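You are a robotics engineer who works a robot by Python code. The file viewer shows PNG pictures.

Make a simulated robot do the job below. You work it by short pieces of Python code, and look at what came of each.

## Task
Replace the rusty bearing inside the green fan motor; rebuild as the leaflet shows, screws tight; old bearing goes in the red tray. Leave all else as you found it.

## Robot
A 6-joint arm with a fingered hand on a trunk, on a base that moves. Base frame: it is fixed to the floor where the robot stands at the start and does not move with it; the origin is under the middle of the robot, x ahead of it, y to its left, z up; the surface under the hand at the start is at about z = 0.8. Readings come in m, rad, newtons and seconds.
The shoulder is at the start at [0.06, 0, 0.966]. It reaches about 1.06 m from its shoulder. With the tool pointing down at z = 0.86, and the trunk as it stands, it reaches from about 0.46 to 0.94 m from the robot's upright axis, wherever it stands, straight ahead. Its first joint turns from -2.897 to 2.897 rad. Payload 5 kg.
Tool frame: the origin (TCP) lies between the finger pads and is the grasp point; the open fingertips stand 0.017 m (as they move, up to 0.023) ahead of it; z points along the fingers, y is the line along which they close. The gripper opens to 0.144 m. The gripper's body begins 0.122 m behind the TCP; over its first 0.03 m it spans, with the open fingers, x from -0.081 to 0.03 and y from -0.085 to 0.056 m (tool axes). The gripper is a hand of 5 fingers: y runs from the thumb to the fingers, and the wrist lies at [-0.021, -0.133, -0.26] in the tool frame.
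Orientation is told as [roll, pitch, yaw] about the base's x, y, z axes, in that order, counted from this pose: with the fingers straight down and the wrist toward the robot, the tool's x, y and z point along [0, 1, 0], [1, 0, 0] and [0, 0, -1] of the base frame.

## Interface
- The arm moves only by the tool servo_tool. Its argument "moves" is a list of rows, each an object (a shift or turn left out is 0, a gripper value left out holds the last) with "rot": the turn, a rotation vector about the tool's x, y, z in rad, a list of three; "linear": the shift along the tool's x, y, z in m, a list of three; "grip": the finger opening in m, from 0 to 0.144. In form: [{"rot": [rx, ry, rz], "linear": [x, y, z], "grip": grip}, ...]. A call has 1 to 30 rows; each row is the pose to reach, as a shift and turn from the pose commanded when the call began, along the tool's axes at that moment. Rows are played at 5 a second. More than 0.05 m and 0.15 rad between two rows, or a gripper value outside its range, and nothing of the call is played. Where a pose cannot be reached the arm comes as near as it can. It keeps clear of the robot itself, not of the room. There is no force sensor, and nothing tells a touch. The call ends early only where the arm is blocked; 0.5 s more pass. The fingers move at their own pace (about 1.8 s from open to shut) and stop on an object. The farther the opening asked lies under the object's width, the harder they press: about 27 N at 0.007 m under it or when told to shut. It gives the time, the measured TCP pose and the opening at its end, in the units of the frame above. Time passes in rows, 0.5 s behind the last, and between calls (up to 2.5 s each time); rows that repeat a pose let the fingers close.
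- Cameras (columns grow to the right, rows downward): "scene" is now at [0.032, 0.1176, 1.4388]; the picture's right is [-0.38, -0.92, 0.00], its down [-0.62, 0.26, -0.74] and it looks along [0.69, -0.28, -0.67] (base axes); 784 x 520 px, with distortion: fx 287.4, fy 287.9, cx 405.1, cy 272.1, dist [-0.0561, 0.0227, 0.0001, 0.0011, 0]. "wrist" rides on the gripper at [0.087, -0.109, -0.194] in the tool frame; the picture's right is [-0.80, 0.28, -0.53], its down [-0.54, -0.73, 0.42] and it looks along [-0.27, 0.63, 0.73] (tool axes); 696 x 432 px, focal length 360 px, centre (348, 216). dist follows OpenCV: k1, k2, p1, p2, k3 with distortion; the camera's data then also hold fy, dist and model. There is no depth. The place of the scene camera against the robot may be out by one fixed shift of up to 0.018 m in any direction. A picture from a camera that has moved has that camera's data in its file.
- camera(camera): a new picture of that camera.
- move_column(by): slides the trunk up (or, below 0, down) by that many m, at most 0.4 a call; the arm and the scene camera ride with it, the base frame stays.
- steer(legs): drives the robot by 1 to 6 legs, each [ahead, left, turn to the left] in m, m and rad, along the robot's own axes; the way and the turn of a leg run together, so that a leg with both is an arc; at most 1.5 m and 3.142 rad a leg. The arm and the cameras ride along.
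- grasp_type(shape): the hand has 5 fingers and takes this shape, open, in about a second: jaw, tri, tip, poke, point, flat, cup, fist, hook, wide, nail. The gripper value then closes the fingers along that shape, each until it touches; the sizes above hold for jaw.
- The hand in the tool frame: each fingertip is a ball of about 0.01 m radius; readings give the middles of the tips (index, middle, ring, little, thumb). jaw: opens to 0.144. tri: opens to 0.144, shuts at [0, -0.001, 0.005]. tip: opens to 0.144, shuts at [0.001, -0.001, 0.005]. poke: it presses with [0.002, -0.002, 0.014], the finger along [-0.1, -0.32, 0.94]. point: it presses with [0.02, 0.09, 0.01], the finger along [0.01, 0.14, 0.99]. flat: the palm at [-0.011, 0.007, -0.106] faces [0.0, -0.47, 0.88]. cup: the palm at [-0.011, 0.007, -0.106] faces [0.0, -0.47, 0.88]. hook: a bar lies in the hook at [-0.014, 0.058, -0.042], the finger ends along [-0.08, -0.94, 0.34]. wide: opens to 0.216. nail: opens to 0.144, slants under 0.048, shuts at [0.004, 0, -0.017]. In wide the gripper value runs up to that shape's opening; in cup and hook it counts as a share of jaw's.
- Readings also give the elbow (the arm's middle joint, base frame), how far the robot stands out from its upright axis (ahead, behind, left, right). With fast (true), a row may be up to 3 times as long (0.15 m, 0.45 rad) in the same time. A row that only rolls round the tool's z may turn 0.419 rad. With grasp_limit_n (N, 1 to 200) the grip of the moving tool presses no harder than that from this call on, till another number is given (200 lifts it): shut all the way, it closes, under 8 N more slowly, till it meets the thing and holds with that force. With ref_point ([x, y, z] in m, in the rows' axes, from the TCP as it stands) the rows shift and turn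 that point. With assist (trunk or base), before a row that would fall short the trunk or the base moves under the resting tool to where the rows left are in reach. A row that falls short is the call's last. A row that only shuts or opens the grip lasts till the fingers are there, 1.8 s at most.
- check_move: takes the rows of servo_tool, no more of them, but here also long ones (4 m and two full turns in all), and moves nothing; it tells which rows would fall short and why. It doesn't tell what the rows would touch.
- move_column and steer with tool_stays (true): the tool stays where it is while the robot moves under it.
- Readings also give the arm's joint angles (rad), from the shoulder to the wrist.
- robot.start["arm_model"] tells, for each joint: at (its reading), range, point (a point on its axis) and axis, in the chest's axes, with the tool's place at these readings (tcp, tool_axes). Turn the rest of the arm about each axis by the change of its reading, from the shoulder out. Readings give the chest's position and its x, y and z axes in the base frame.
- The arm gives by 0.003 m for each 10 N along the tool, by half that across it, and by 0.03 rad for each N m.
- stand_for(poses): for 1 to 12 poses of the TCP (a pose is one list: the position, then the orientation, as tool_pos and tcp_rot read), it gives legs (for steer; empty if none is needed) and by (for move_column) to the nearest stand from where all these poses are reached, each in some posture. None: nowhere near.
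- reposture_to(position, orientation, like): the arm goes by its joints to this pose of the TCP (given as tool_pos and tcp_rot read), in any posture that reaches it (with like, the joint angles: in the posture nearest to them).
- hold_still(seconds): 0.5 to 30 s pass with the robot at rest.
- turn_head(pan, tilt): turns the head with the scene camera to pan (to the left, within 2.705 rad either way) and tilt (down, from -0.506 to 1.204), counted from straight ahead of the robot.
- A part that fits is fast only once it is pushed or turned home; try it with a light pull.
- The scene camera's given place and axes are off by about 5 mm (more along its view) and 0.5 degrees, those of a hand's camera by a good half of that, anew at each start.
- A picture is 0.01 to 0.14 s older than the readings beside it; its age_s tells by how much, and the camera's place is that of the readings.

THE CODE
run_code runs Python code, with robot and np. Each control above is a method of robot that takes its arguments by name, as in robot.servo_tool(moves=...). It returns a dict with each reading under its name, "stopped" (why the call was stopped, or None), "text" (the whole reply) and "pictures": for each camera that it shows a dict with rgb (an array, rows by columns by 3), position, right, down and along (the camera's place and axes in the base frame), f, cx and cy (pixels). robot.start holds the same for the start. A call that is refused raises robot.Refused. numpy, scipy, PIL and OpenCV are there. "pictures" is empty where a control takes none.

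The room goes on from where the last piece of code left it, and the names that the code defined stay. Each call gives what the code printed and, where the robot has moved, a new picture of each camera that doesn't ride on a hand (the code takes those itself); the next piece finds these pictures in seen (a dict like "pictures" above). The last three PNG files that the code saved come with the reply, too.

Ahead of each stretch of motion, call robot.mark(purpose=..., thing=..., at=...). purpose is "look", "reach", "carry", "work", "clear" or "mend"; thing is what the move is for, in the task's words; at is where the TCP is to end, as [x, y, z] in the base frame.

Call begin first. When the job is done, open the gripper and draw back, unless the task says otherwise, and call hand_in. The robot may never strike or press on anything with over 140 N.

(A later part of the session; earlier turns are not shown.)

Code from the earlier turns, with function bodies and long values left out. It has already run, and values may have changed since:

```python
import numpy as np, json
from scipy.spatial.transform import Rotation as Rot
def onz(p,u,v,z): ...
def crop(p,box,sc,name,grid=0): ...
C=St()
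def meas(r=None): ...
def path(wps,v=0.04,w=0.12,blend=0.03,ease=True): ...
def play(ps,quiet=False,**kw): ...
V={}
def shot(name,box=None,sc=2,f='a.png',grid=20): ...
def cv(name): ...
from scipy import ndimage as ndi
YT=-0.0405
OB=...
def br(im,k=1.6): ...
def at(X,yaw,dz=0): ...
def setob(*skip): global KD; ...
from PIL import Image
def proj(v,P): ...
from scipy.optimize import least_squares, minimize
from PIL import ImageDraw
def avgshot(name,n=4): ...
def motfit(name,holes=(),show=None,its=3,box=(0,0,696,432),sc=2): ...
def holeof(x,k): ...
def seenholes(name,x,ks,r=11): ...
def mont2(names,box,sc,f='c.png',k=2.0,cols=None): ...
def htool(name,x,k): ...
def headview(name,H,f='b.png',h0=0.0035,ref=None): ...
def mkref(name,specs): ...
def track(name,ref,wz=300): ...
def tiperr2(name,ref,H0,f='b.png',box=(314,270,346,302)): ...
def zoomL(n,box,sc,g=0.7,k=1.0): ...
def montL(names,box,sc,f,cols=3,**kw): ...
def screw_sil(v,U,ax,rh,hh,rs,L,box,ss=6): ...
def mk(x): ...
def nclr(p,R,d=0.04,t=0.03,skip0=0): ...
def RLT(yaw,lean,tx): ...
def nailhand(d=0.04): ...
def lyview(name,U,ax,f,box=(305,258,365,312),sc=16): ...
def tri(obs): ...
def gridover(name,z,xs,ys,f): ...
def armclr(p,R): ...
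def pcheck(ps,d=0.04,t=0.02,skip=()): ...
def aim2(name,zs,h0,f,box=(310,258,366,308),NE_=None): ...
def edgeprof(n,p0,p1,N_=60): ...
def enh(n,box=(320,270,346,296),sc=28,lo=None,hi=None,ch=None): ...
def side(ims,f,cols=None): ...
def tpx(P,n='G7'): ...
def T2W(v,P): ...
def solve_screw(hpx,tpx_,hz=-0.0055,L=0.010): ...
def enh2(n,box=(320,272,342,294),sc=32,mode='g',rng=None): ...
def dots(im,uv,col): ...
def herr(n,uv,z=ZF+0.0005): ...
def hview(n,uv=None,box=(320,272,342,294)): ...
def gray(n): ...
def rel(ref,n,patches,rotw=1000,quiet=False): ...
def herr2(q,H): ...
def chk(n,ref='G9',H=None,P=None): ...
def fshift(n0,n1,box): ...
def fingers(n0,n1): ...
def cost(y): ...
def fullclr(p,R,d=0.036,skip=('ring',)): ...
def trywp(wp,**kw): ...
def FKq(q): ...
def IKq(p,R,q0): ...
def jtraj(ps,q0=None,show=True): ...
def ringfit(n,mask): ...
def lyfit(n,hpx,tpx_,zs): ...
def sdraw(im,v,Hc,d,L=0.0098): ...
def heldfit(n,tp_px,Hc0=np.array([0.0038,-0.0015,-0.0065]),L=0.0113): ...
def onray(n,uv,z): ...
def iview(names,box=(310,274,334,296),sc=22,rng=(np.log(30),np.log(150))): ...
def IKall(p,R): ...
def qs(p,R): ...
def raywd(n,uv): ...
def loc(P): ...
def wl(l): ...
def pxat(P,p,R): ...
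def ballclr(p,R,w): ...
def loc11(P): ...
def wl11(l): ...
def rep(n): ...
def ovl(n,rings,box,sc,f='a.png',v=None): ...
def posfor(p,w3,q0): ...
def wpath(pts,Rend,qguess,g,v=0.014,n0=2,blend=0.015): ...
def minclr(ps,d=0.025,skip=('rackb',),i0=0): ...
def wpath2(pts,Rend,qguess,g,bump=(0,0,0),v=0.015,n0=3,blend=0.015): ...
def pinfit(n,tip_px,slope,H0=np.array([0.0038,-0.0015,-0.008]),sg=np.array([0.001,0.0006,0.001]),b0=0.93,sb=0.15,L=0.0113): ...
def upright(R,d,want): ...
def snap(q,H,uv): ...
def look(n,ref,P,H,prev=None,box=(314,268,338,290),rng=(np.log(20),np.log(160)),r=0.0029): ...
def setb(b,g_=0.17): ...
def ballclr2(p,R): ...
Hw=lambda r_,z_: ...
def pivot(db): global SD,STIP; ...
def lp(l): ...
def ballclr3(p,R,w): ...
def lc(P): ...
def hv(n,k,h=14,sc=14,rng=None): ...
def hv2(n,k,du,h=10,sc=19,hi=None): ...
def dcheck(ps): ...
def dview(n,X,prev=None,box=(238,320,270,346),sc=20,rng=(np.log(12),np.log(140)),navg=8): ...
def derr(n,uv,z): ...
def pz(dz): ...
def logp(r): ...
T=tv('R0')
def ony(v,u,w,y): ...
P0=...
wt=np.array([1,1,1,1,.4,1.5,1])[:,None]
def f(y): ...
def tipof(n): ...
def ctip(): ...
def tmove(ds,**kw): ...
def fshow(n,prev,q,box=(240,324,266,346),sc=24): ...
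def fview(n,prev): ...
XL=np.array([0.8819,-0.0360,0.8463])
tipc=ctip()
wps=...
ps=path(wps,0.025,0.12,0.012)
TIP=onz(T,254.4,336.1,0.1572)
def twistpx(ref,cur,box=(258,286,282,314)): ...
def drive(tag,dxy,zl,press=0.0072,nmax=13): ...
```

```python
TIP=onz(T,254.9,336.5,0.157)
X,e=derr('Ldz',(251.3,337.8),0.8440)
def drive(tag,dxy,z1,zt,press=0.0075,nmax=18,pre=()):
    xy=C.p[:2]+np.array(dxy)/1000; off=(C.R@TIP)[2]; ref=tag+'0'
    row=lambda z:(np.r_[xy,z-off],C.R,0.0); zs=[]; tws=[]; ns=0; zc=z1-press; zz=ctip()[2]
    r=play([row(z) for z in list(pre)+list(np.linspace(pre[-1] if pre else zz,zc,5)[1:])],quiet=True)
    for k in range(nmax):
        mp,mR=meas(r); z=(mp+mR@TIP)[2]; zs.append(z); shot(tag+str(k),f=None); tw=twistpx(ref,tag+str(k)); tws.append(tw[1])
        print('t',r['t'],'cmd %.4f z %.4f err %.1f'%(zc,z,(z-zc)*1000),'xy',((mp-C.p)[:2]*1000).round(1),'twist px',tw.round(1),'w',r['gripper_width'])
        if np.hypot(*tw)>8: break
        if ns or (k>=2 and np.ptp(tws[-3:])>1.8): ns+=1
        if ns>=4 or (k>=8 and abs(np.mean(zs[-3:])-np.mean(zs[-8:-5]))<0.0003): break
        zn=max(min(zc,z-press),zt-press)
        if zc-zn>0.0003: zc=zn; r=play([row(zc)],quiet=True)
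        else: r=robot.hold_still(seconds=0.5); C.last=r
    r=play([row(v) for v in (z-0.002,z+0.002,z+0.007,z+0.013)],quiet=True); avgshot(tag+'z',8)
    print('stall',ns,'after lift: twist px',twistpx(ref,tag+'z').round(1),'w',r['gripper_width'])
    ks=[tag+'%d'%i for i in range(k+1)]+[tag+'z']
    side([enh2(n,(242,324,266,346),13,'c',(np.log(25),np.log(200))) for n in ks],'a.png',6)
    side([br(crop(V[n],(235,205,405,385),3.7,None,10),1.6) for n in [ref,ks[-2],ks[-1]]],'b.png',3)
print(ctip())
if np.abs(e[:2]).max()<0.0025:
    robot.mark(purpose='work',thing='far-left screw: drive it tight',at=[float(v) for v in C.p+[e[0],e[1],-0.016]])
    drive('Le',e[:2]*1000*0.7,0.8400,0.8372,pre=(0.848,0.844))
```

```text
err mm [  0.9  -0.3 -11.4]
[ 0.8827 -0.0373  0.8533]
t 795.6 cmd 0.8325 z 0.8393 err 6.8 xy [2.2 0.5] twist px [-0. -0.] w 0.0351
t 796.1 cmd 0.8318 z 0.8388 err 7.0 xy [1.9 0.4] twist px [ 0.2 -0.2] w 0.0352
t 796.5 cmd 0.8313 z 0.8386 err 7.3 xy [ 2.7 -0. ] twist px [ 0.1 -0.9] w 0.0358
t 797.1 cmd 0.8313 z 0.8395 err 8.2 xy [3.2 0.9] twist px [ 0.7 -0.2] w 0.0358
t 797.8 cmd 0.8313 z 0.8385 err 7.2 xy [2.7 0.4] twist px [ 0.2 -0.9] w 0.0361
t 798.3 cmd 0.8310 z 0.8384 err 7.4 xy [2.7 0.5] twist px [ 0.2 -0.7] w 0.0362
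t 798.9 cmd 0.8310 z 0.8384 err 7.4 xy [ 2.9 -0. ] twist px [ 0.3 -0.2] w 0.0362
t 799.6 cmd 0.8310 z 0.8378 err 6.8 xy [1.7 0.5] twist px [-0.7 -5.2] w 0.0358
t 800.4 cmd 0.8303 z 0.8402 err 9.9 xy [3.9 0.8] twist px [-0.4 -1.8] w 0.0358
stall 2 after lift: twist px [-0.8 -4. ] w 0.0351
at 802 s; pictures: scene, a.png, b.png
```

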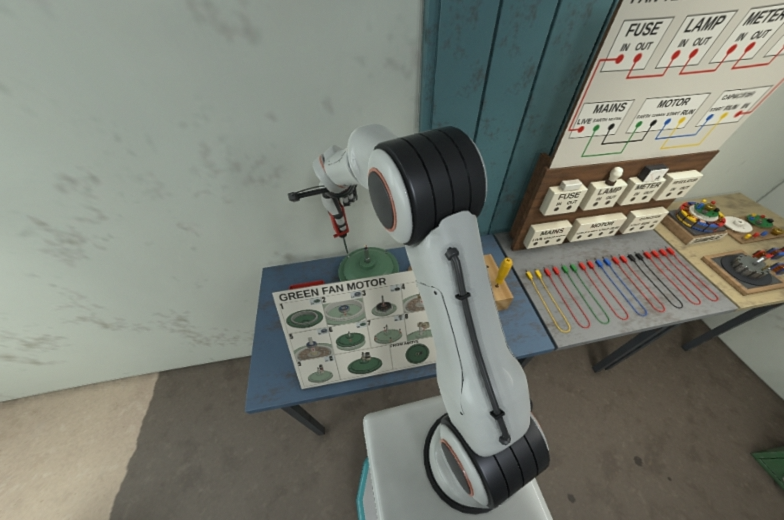

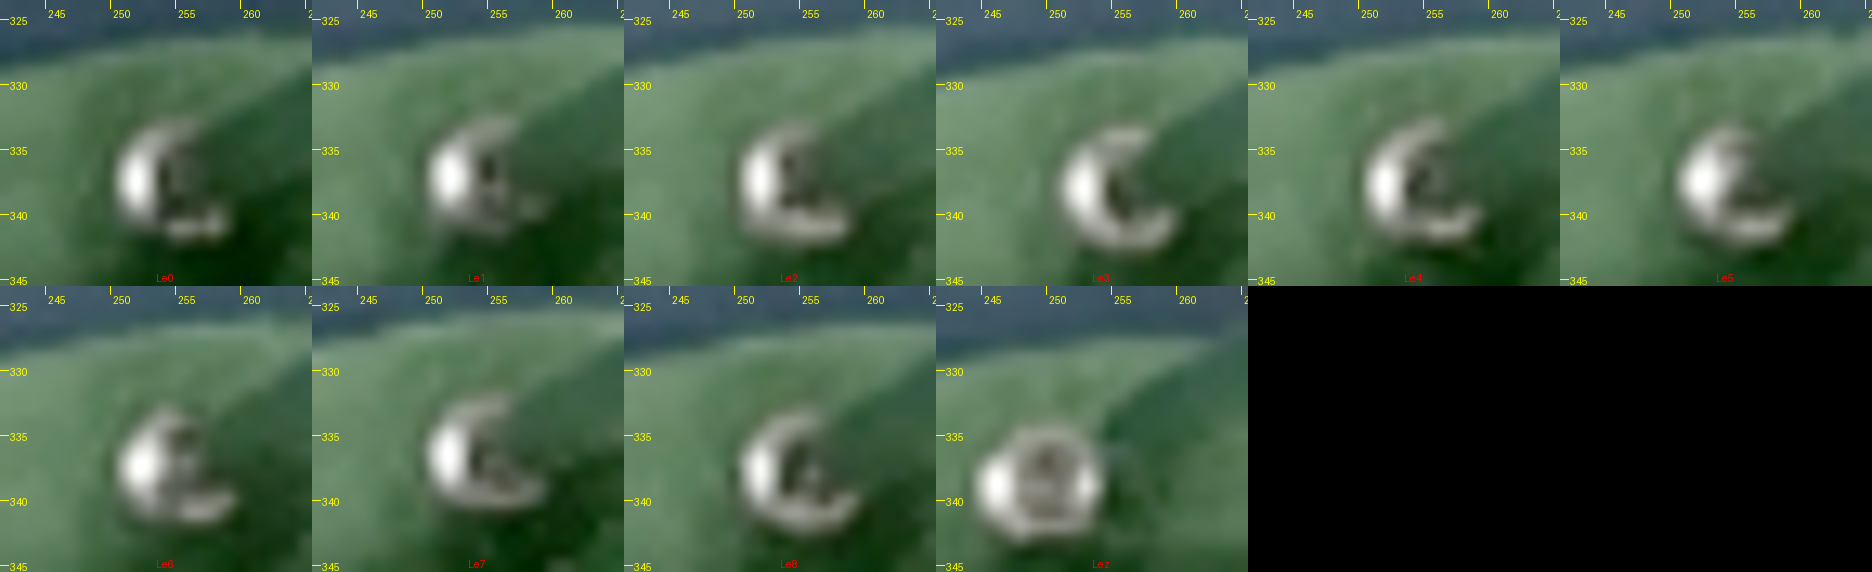

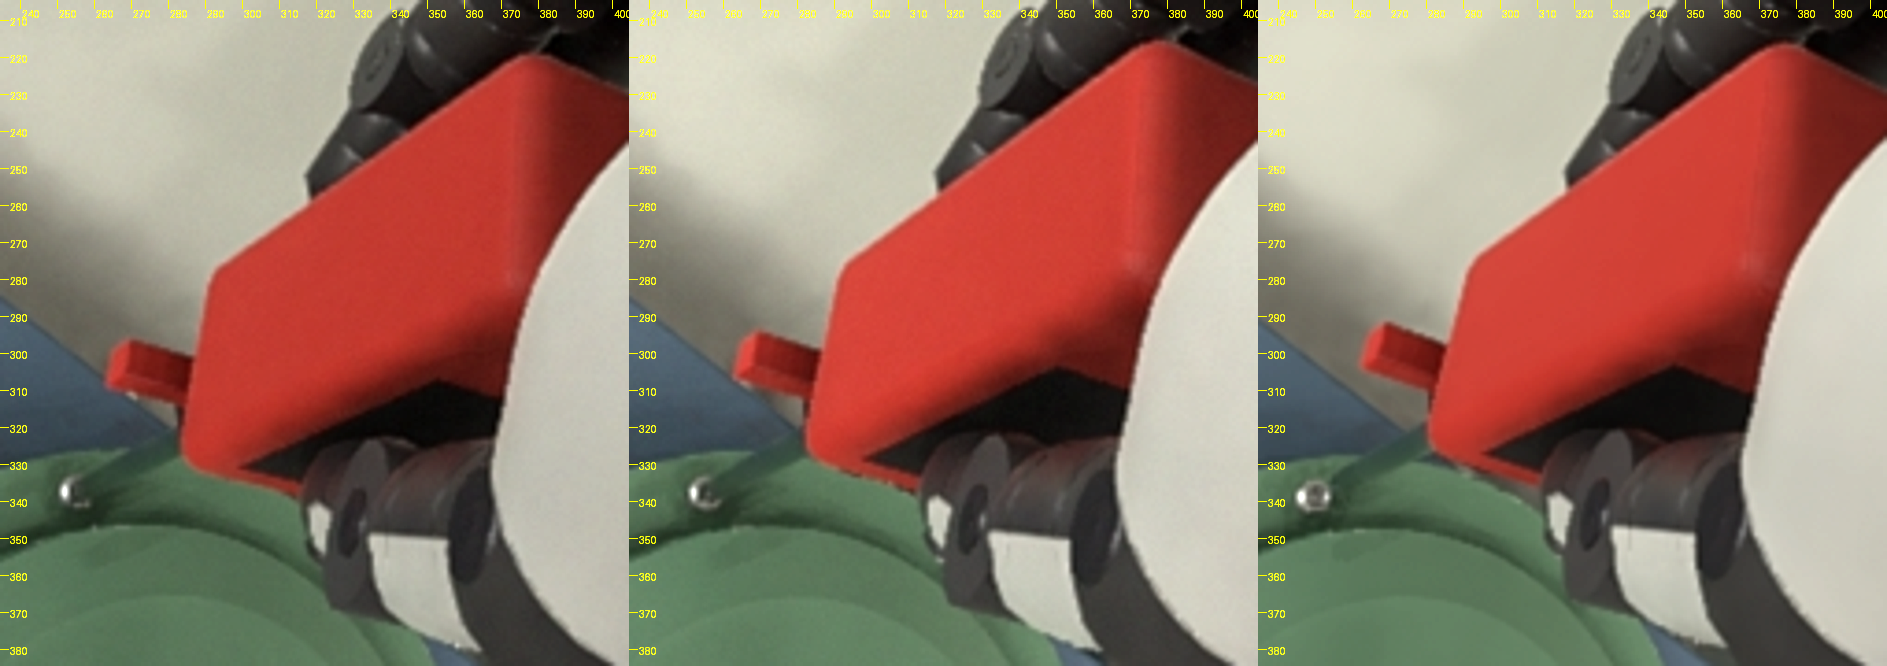

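```python
def rect(v,X,z,half=0.012,n=480):
    g=np.linspace(half,-half,n); A,B=np.meshgrid(g,g,indexing='ij'); P=np.c_[X[0]+A.ravel(),X[1]+B.ravel(),np.full(n*n,z)]; uv=proj(v,P)
    a=np.stack([ndi.map_coordinates(v['rgb'][...,k].astype(float),[uv[:,1],uv[:,0]],order=3,mode='nearest') for k in range(3)],1).reshape(n,n,3)
    a=np.log(np.clip(a,0,255)+5); return Image.fromarray((np.clip((a-np.log(25))/(np.log(200)-np.log(25)),0,1)*255).astype(np.uint8))
side([enh2(k,(236,322,270,350),11,'c',(np.log(25),np.log(200))) for k in ['s3a','s3b','L0','Ldz','Lez','s4a','s4b','F3','Fdz','R7']],'a.png',5)
pat=[(225,332,0.8395,10),(200,352,0.8395,10),(165,392,0.8395,10),(235,352,0.848,10),(275,345,0.848,8),(185,400,0.848,10),(352,415,0.841,8),(290,413,0.880,10)]
ims=[]
X0=onz(cv('L0'),254.4,335.2,0.8463)
for k in ['L0','Ldz','Lez']:
    q=rel('L0',k,pat) if k!='L0' else cv('L0'); im=rect(q,X0,0.8395); d=ImageDraw.Draw(im)
    for zz,c in ((0.8463,(255,255,0)),(0.8422,(255,0,0))):
        P=q['position']+(np.r_[X0[:2],zz]-q['position'])*((0.8395-q['position'][2])/(zz-q['position'][2])); u=(X0[1]+0.012-P[1])/0.024*480; w_=(X0[0]+0.012-P[0])/0.024*480
        d.ellipse([u-84,w_-84,u+84,w_+84],outline=c)
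    d.text((5,5),k); ims.append(im)
side(ims,'b.png',3)
```

```text
Ldz corr mm [-0.35 -0.46  0.23] mrad [ 0.3 -0.7 -0. ] patch res [0.26, 0.3, 0.25, 0.16, 0.3, 0.1, 0.6, 0.15]
Lez corr mm [-1.23 -0.43  1.24] mrad [ 0.8 -0.9  1.2] patch res [0.31, 0.33, 0.24, 0.18, 0.27, 0.09, 0.51, 0.17]
at 802 s; pictures: a.png, b.png
```

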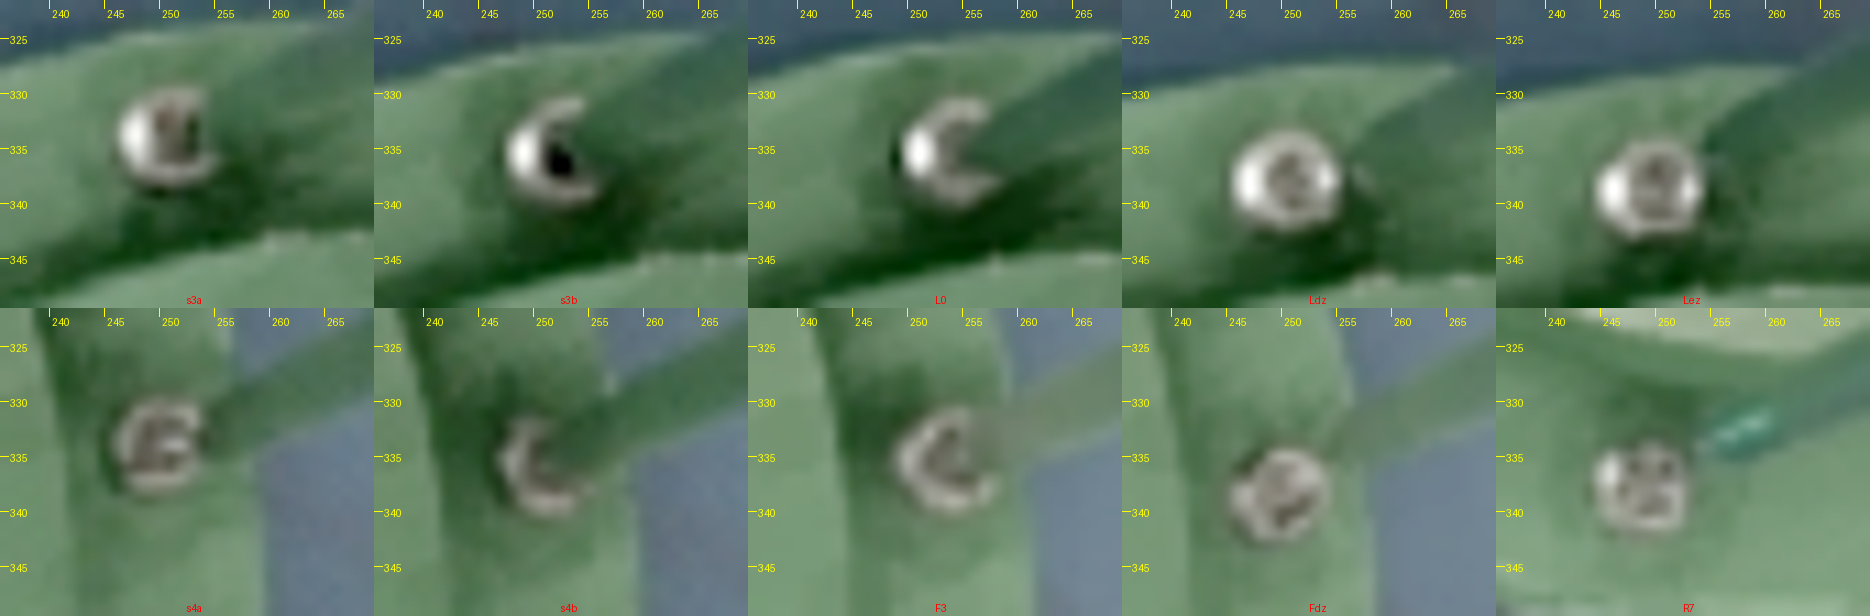

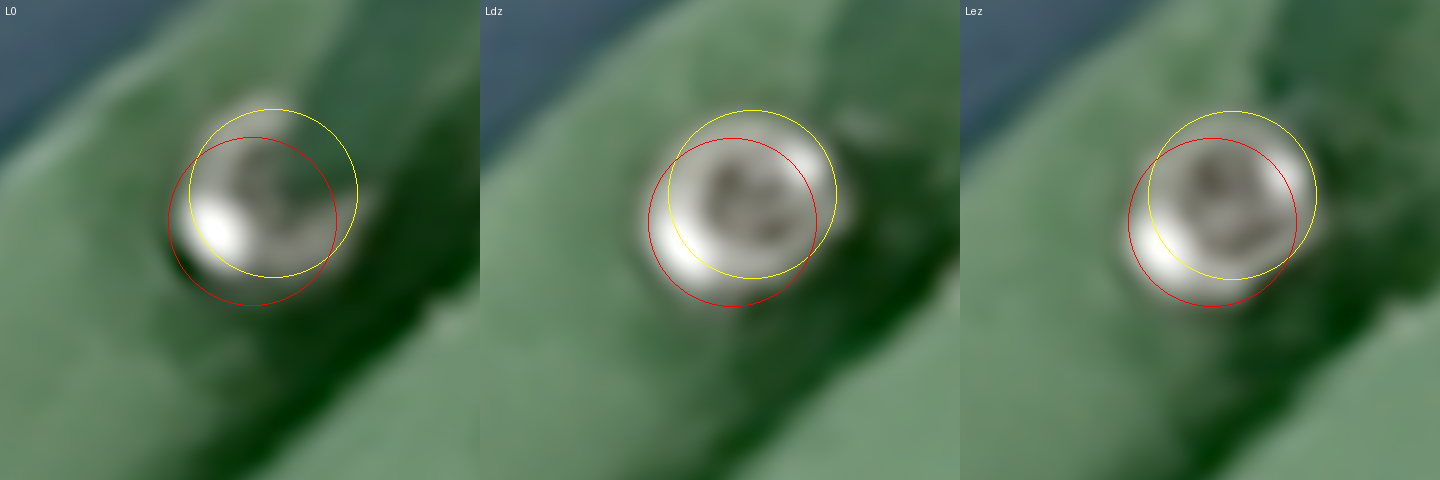

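```python
def drvfit(U1):
    U1=np.array(U1,float); n=len(U1)
    def f(y): 
        Q=Rot.from_rotvec(y[3:]).apply(P0[:n])+y[:3]; return np.r_[((proj(T,Q)-U1)*wt[:n]).ravel(),(y[2]+0.001)*500]
    o=least_squares(f,np.zeros(6)); Rd=Rot.from_rotvec(o.x[3:]); tip=Rd.apply([0.0001,-0.0008,0.158])+o.x[:3]; d=Rd.apply([0,-0.005,1])
    print((o.x[:3]*1000).round(1),o.x[3:].round(3),o.fun.round(1),'tip',tip.round(4),proj(T,tip).round(1),'dir',d.round(3)); return tip,d/np.linalg.norm(d),o.x
tp_,d_,_=drvfit([(347.3,303),(294.5,327),(269.5,291.3),(262.3,301.7),(377,216),(254,335.5)])
TIP=onz(T,254.0,335.5,0.1565); DD=d_
XN=np.array([0.7445,-0.0293,0.8463]); tipc=ctip()
wps=[at([tipc[0]-0.003,tipc[1]+0.001,0.878],0.1),at([0.815,-0.026,0.881],0.27),at([XN[0]+0.004,XN[1],0.878],0.45),at(XN,0.45,0.016),at(XN,0.45,0.003)]
ps=path(wps,0.025,0.12,0.012); dcheck(ps)
```

```text
[-2.1 -1.2 -2.2] [ 0.007  0.022 -0.172] [-0.4 -0.1 -0.2 -0.8  0.7  0.5  0.2  0.7  0.1  0.2 -0.3 -0.2 -0.6] tip [ 0.0013 -0.0035  0.1558] [[253.7 335.6]] dir [ 0.021 -0.014  1.   ]
9 hand {'wall': 0.03} driver {'dome': 0.007} every row is in reach
end [-0.22  0.23  0.    2.06  0.51  0.27 -0.83] min|q5| 0.27 max step [0.01 0.06 0.   0.08 0.16 0.04 0.21] q4 range -0.42 0.51 q6 range -0.83 0.26
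at 802 s; pictures: scene
```

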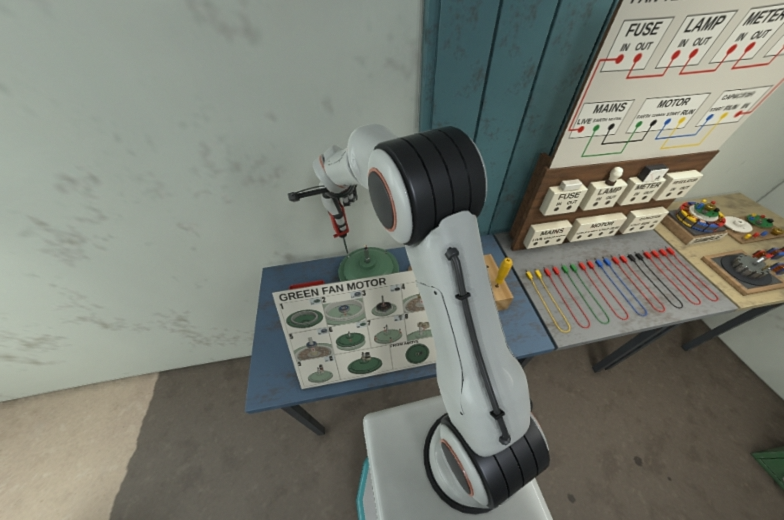

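```python
robot.mark(purpose='reach',thing='near-left screw',at=[float(x) for x in ps[-1][0]])
r=play(ps); vv=dview('N0',XN,prev='s2a',box=(238,322,270,348),sc=19,rng=(np.log(25),np.log(200)))
x=motfit('N0'); br(crop(V['N0'],(120,170,460,432),4.5,None,20),1.4).save('b.png'); print(twistpx('Lez','N0'))
```

```text
t 804.0 pos [ 0.7455 -0.027   1.0055] rot [-0.024, -0.011, 0.449] w 0.0351 err mm [ 1.3 -0.2 -0.3] mrad [-4.4  1.4 -1.2] 
N0 tip-target mm [-0.4 -1.1  3.5] pred px [252.3 334.9] tip px [254.  335.5]
N0 motor [ 0.8084 -0.0998  0.8802 -0.8312] rms 0.10 [18, 0, 0] hole res []
[1.5314 2.0658]
at 804 s; pictures: scene, a.png, b.png
```

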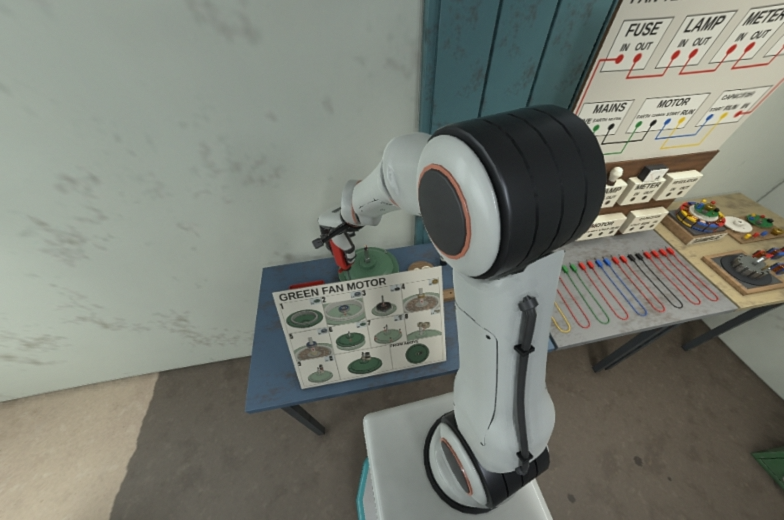

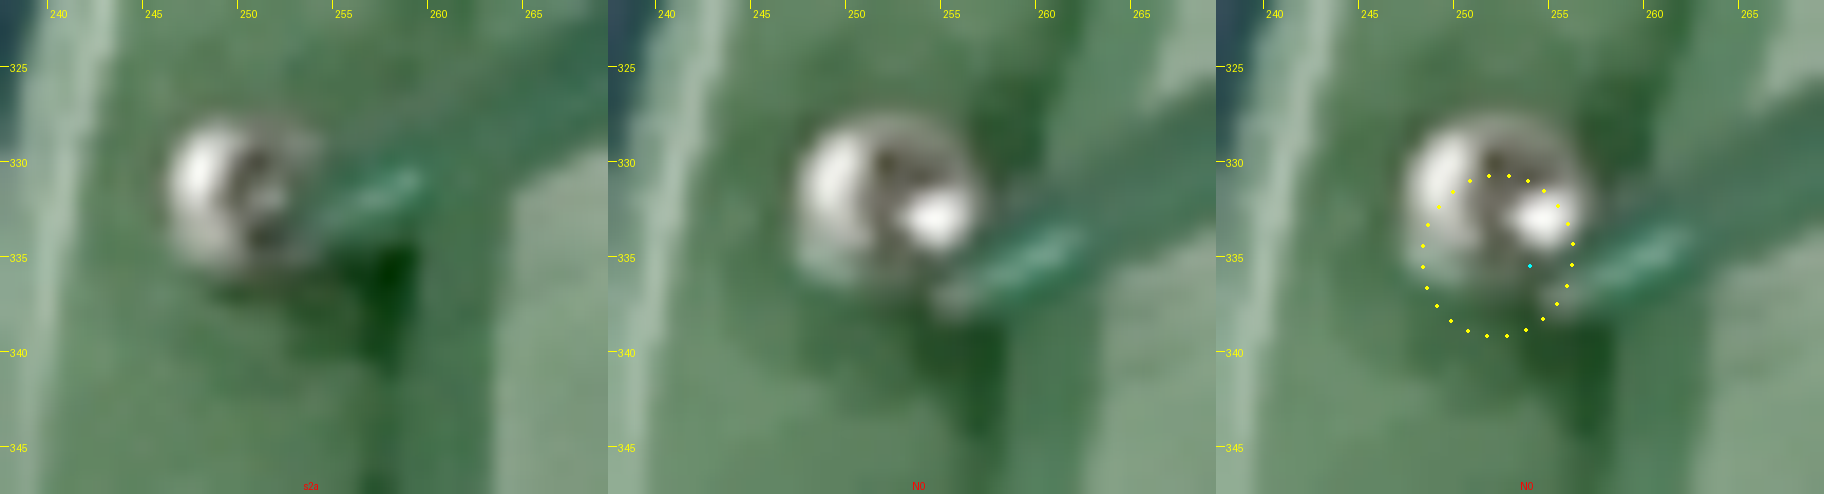

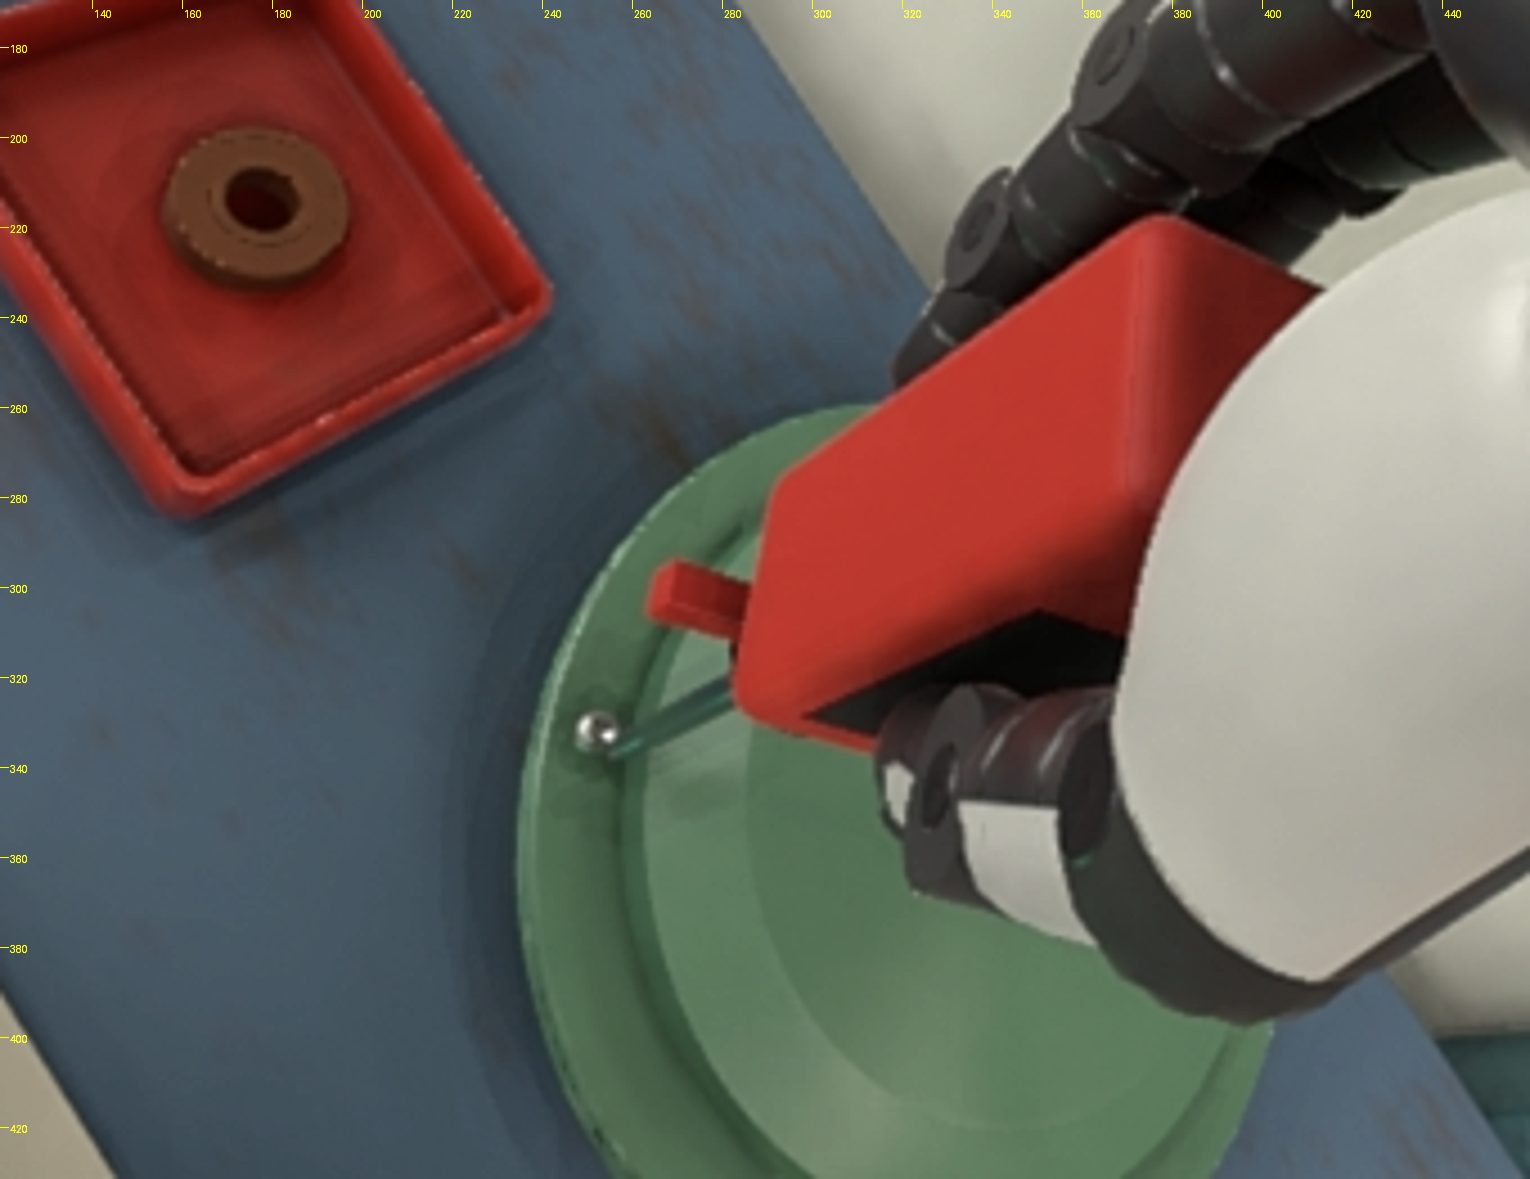

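```python
TIP=onz(T,255.3,337.2,0.1565)
X,e=derr('N0',(252.6,332.0),0.8463); XN=X
r=tmove([(e[0]*1000*.7,e[1]*1000*.7,0),(e[0]*1000,e[1]*1000,-1),(e[0]*1000,e[1]*1000,-2.8)])
vv=dview('N1',XN,prev='N0',box=(238,322,270,348),sc=19,rng=(np.log(25),np.log(200))); print(twistpx('N0','N1'))
```

```text
err mm [ 2.2  5.2 -3.5]
t 805.0 cmd tip [ 0.7468 -0.0261  0.8465] meas tip [ 0.7475 -0.0257  0.8485] err [1.5 0.7 2. ] w 0.0351 thumb [-0.008, -0.0297, 0.0028]
N1 tip-target mm [0.9 1.2 1.5] pred px [254.7 339.1] tip px [255.3 337.2]
[-0.0025  0.0073]
at 805 s; pictures: scene, a.png
```

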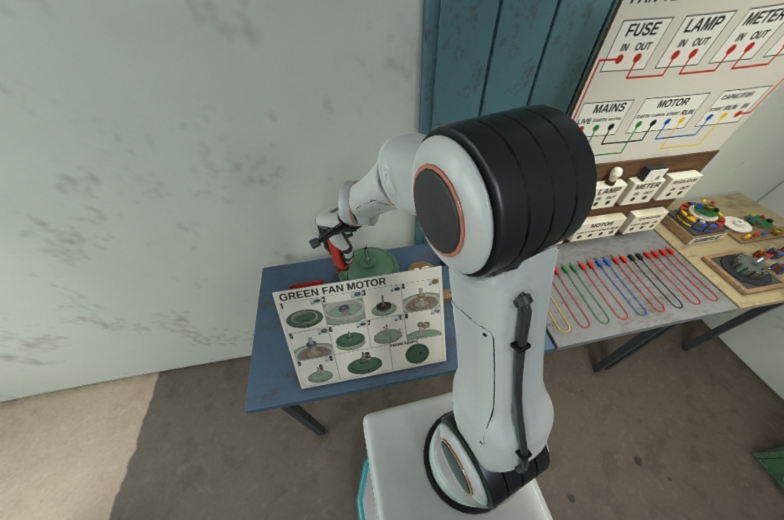

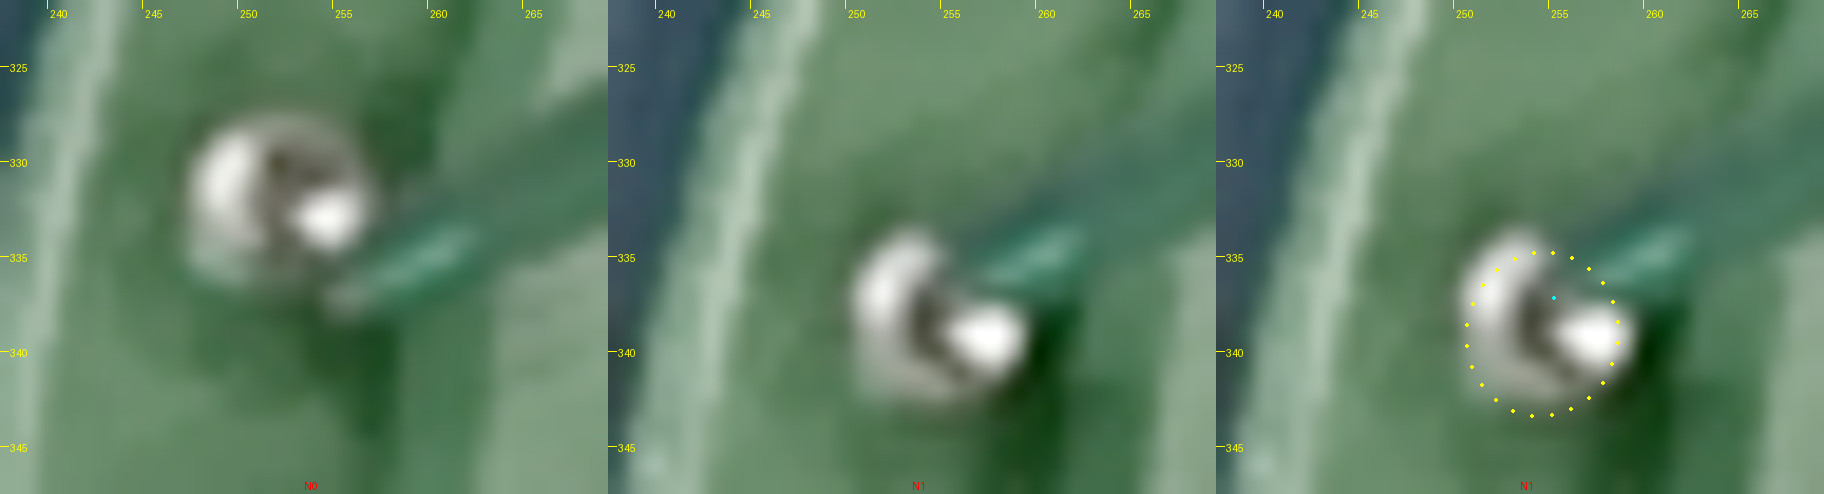

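```python
X,e=derr('N1',(255.5,338.1),0.8463)
robot.mark(purpose='work',thing='near-left screw: drive it tight',at=[float(v) for v in C.p+[e[0],e[1],-0.007]])
drive('Nd',e[:2]*1000*0.8,0.8438,0.8375)
```

```text
err mm [ 0.3 -1.  -1.5]
t 806.1 cmd 0.8363 z 0.8434 err 7.1 xy [ 2.  -0.5] twist px [-0. -0.] w 0.0351
t 806.7 cmd 0.8359 z 0.8430 err 7.1 xy [ 1.9 -0.7] twist px [ 0.1 -0.2] w 0.0351
t 807.3 cmd 0.8355 z 0.8427 err 7.2 xy [ 2.4 -0.9] twist px [ 0.  -0.4] w 0.0347
t 807.6 cmd 0.8352 z 0.8424 err 7.2 xy [ 2.2 -0.9] twist px [ 0.  -0.5] w 0.0347
t 808.2 cmd 0.8352 z 0.8417 err 6.5 xy [2.4 0.7] twist px [ 0.1 -0.4] w 0.0347
t 809.0 cmd 0.8342 z 0.8419 err 7.7 xy [ 2.9 -0.2] twist px [-0.1 -0.4] w 0.0347
t 809.6 cmd 0.8342 z 0.8416 err 7.4 xy [ 2.6 -0.1] twist px [-0.  -0.4] w 0.0347
t 810.2 cmd 0.8342 z 0.8396 err 5.4 xy [1.1 0.3] twist px [-0.  -0.4] w 0.0347
t 810.8 cmd 0.8321 z 0.8385 err 6.4 xy [ 1.6 -0.3] twist px [-0.3 -0.9] w 0.0346
t 811.6 cmd 0.8310 z 0.8397 err 8.7 xy [ 3.8 -0.2] twist px [-0.3 -0.6] w 0.0353
t 812.2 cmd 0.8310 z 0.8396 err 8.6 xy [ 3.5 -0.2] twist px [-0.3 -2.3] w 0.0364
t 812.8 cmd 0.8310 z 0.8390 err 8.0 xy [ 4.2 -0.6] twist px [ 0.  -2.2] w 0.0369
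t 813.5 cmd 0.8310 z 0.8384 err 7.4 xy [ 3.6 -0.8] twist px [-1.2 -2.9] w 0.036
t 814.1 cmd 0.8310 z 0.8396 err 8.6 xy [ 3.3 -0.5] twist px [-0.7 -2.2] w 0.036
t 814.7 cmd 0.8310 z 0.8383 err 7.3 xy [ 1.6 -1.3] twist px [-0.9 -4.2] w 0.0356
t 815.4 cmd 0.8310 z 0.8378 err 6.8 xy [2.1 1.1] twist px [-0.6 -1.1] w 0.0355
t 816.1 cmd 0.8303 z 0.8378 err 7.5 xy [2.1 1. ] twist px [-0.4 -1.9] w 0.0355
t 816.8 cmd 0.8303 z 0.8380 err 7.7 xy [ 3.2 -0.5] twist px [-0.2 -2.1] w 0.0355
stall 4 after lift: twist px [-0.9 -4.8] w 0.0353
at 818 s; pictures: scene, a.png, b.png
```

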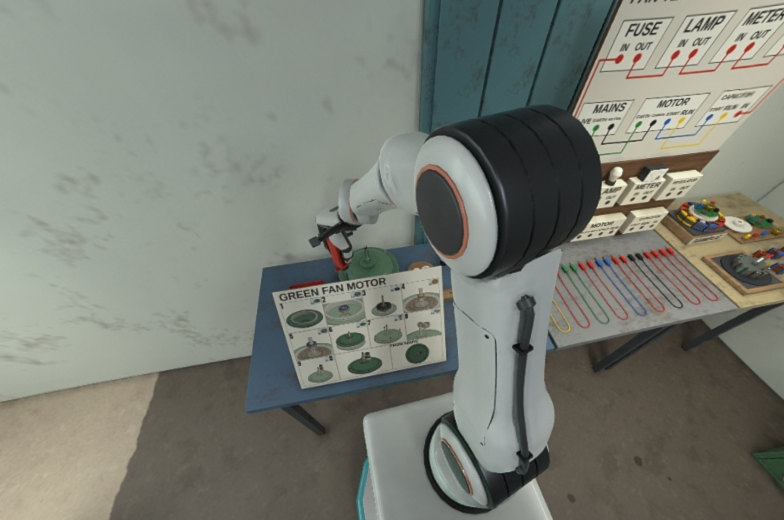

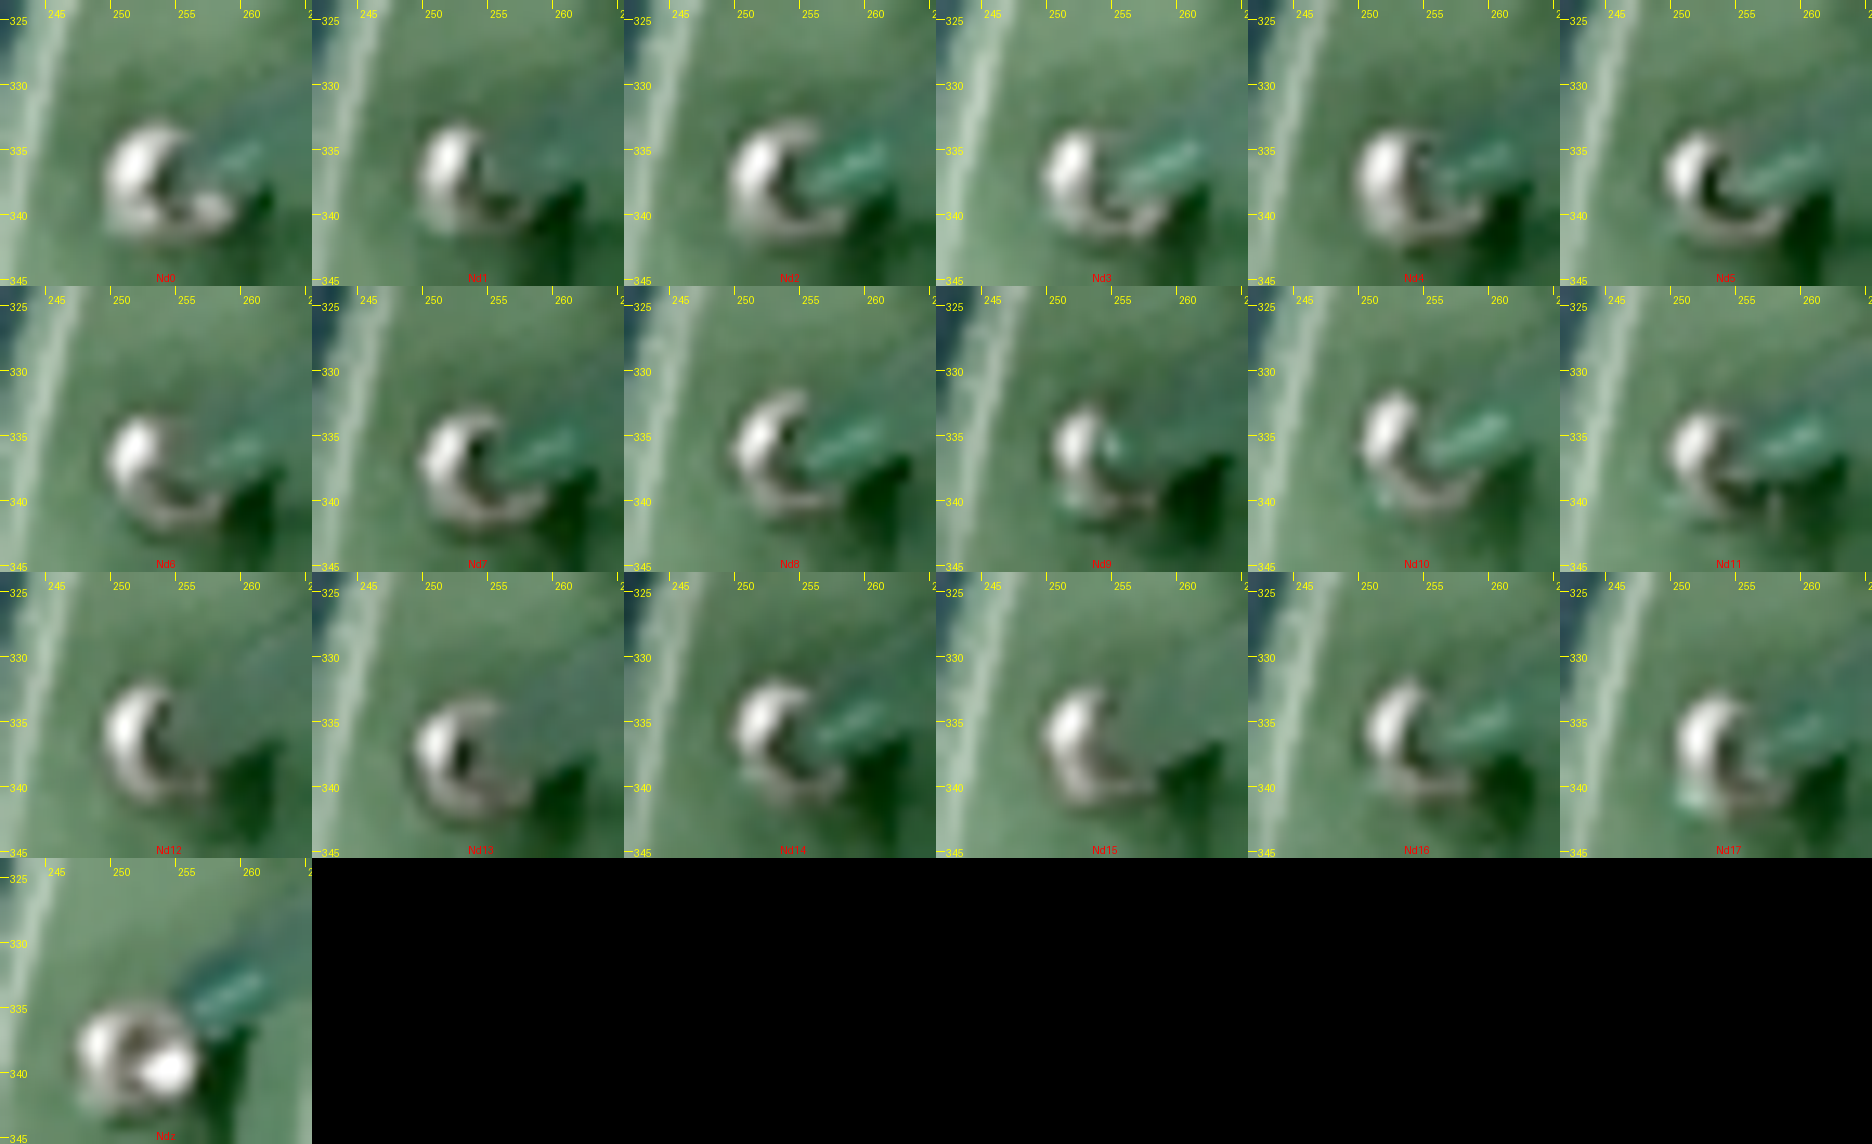

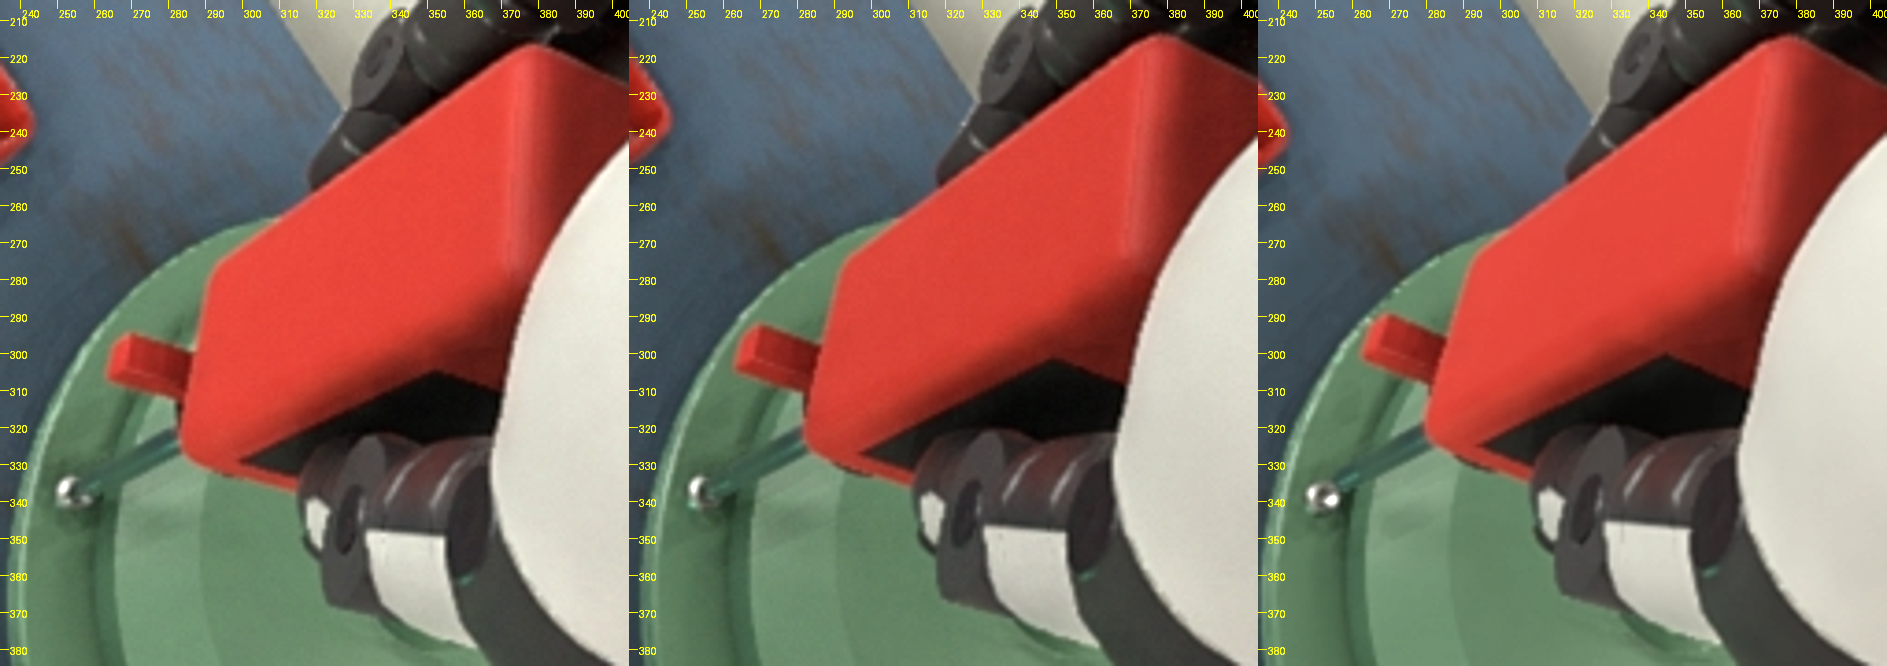

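```python
tp_,d_,tw_=drvfit([(344.7,300),(292.5,324.7),(270,289),(262.3,299),(378,214),(254.5,335.8)])
TIP=onz(T,255.0,336.6,0.1555); DD=d_
HB=np.array([0.6987,-0.4967,0.869]); tipc=ctip(); print(tipc); yb=YT-0.17
wps=[at([tipc[0]-0.003,tipc[1]-0.002,0.885],0.45),at([0.735,-0.12,0.900],0.45),at([0.735,-0.30,0.905],0.25),at([0.705,-0.48,0.905],yb),at(HB,yb,0.028),at(HB,yb,0.010)]
ps=path(wps,0.035,0.12,0.02); dcheck(ps)
print(list(OB),list(KD))
```

```text
[-1.3 -1.  -2.3] [ 0.01   0.014 -0.114] [-0.5 -0.2  0.2 -0.4  0.6  0.3  0.3  0.7 -0.1  0.3 -0.4 -0.2 -0.7] tip [ 0.0008 -0.0035  0.1557] [[254.1 335.8]] dir [ 0.012 -0.016  1.   ]
[ 0.7467 -0.0262  0.852 ]
17 hand {} driver {'block': 0.007, 'dome': 0.02} every row is in reach
end [ 0.64  0.24  0.    1.97  0.59  0.46 -1.14] min|q5| 0.28 max step [0.07 0.04 0.   0.02 0.07 0.06 0.14] q4 range 0.42 0.6 q6 range -1.32 -0.75
['leaf', 'red', 'yel', 'block', 'wall', 'shaft', 'cap', 'coverP', 'rack', 'stator', 'rotor', 'dome', 'ring', 'holder', 'rackb'] ['leaf', 'yel', 'block', 'wall', 'shaft', 'cap', 'dome', 'ring', 'holder', 'rackb']
at 818 s; pictures: scene
```

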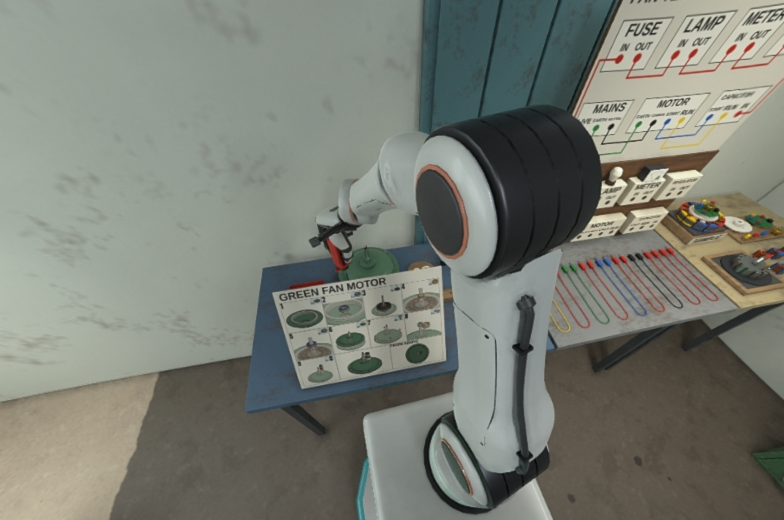

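```python
robot.mark(purpose='carry',thing='red screwdriver back to its block',at=[float(x) for x in at(HB,yb,-0.0625)[0]])
i=int(np.argmin([abs(p[1]+0.185) for p,R,g in ps])); print(i)
r=play(ps[:i+1]); avgshot('Q0',6)
r=play(ps[i+1:]); vv=dview('B0',HB,box=(232,316,276,352),sc=20,rng=(np.log(25),np.log(200)))
br(crop(V['Q0'],(120,110,400,370),5.5,None,20),1.5).save('b.png'); br(crop(V['B0'],(120,170,460,432),4.5,None,20),1.3).save('c.png')
```

```text
5
t 819.9 pos [ 0.7367 -0.1739  1.0597] rot [-0.006, -0.018, 0.389] w 0.035 err mm [ 1.3 -2.   2.7] mrad [ 6.7  0.4 -0.4] 
t 823.2 pos [ 0.7034 -0.496   1.0366] rot [-0.013, -0.015, -0.213] w 0.0345 err mm [ 2.9 -1.2  2.1] mrad [-0.5  0.9 -2.6] 
B0 tip-target mm [ 1.7 -1.  11.7] pred px [249.3 340.2] tip px [255.  336.6]
at 823 s; pictures: scene, a.png, b.png, c.png
```

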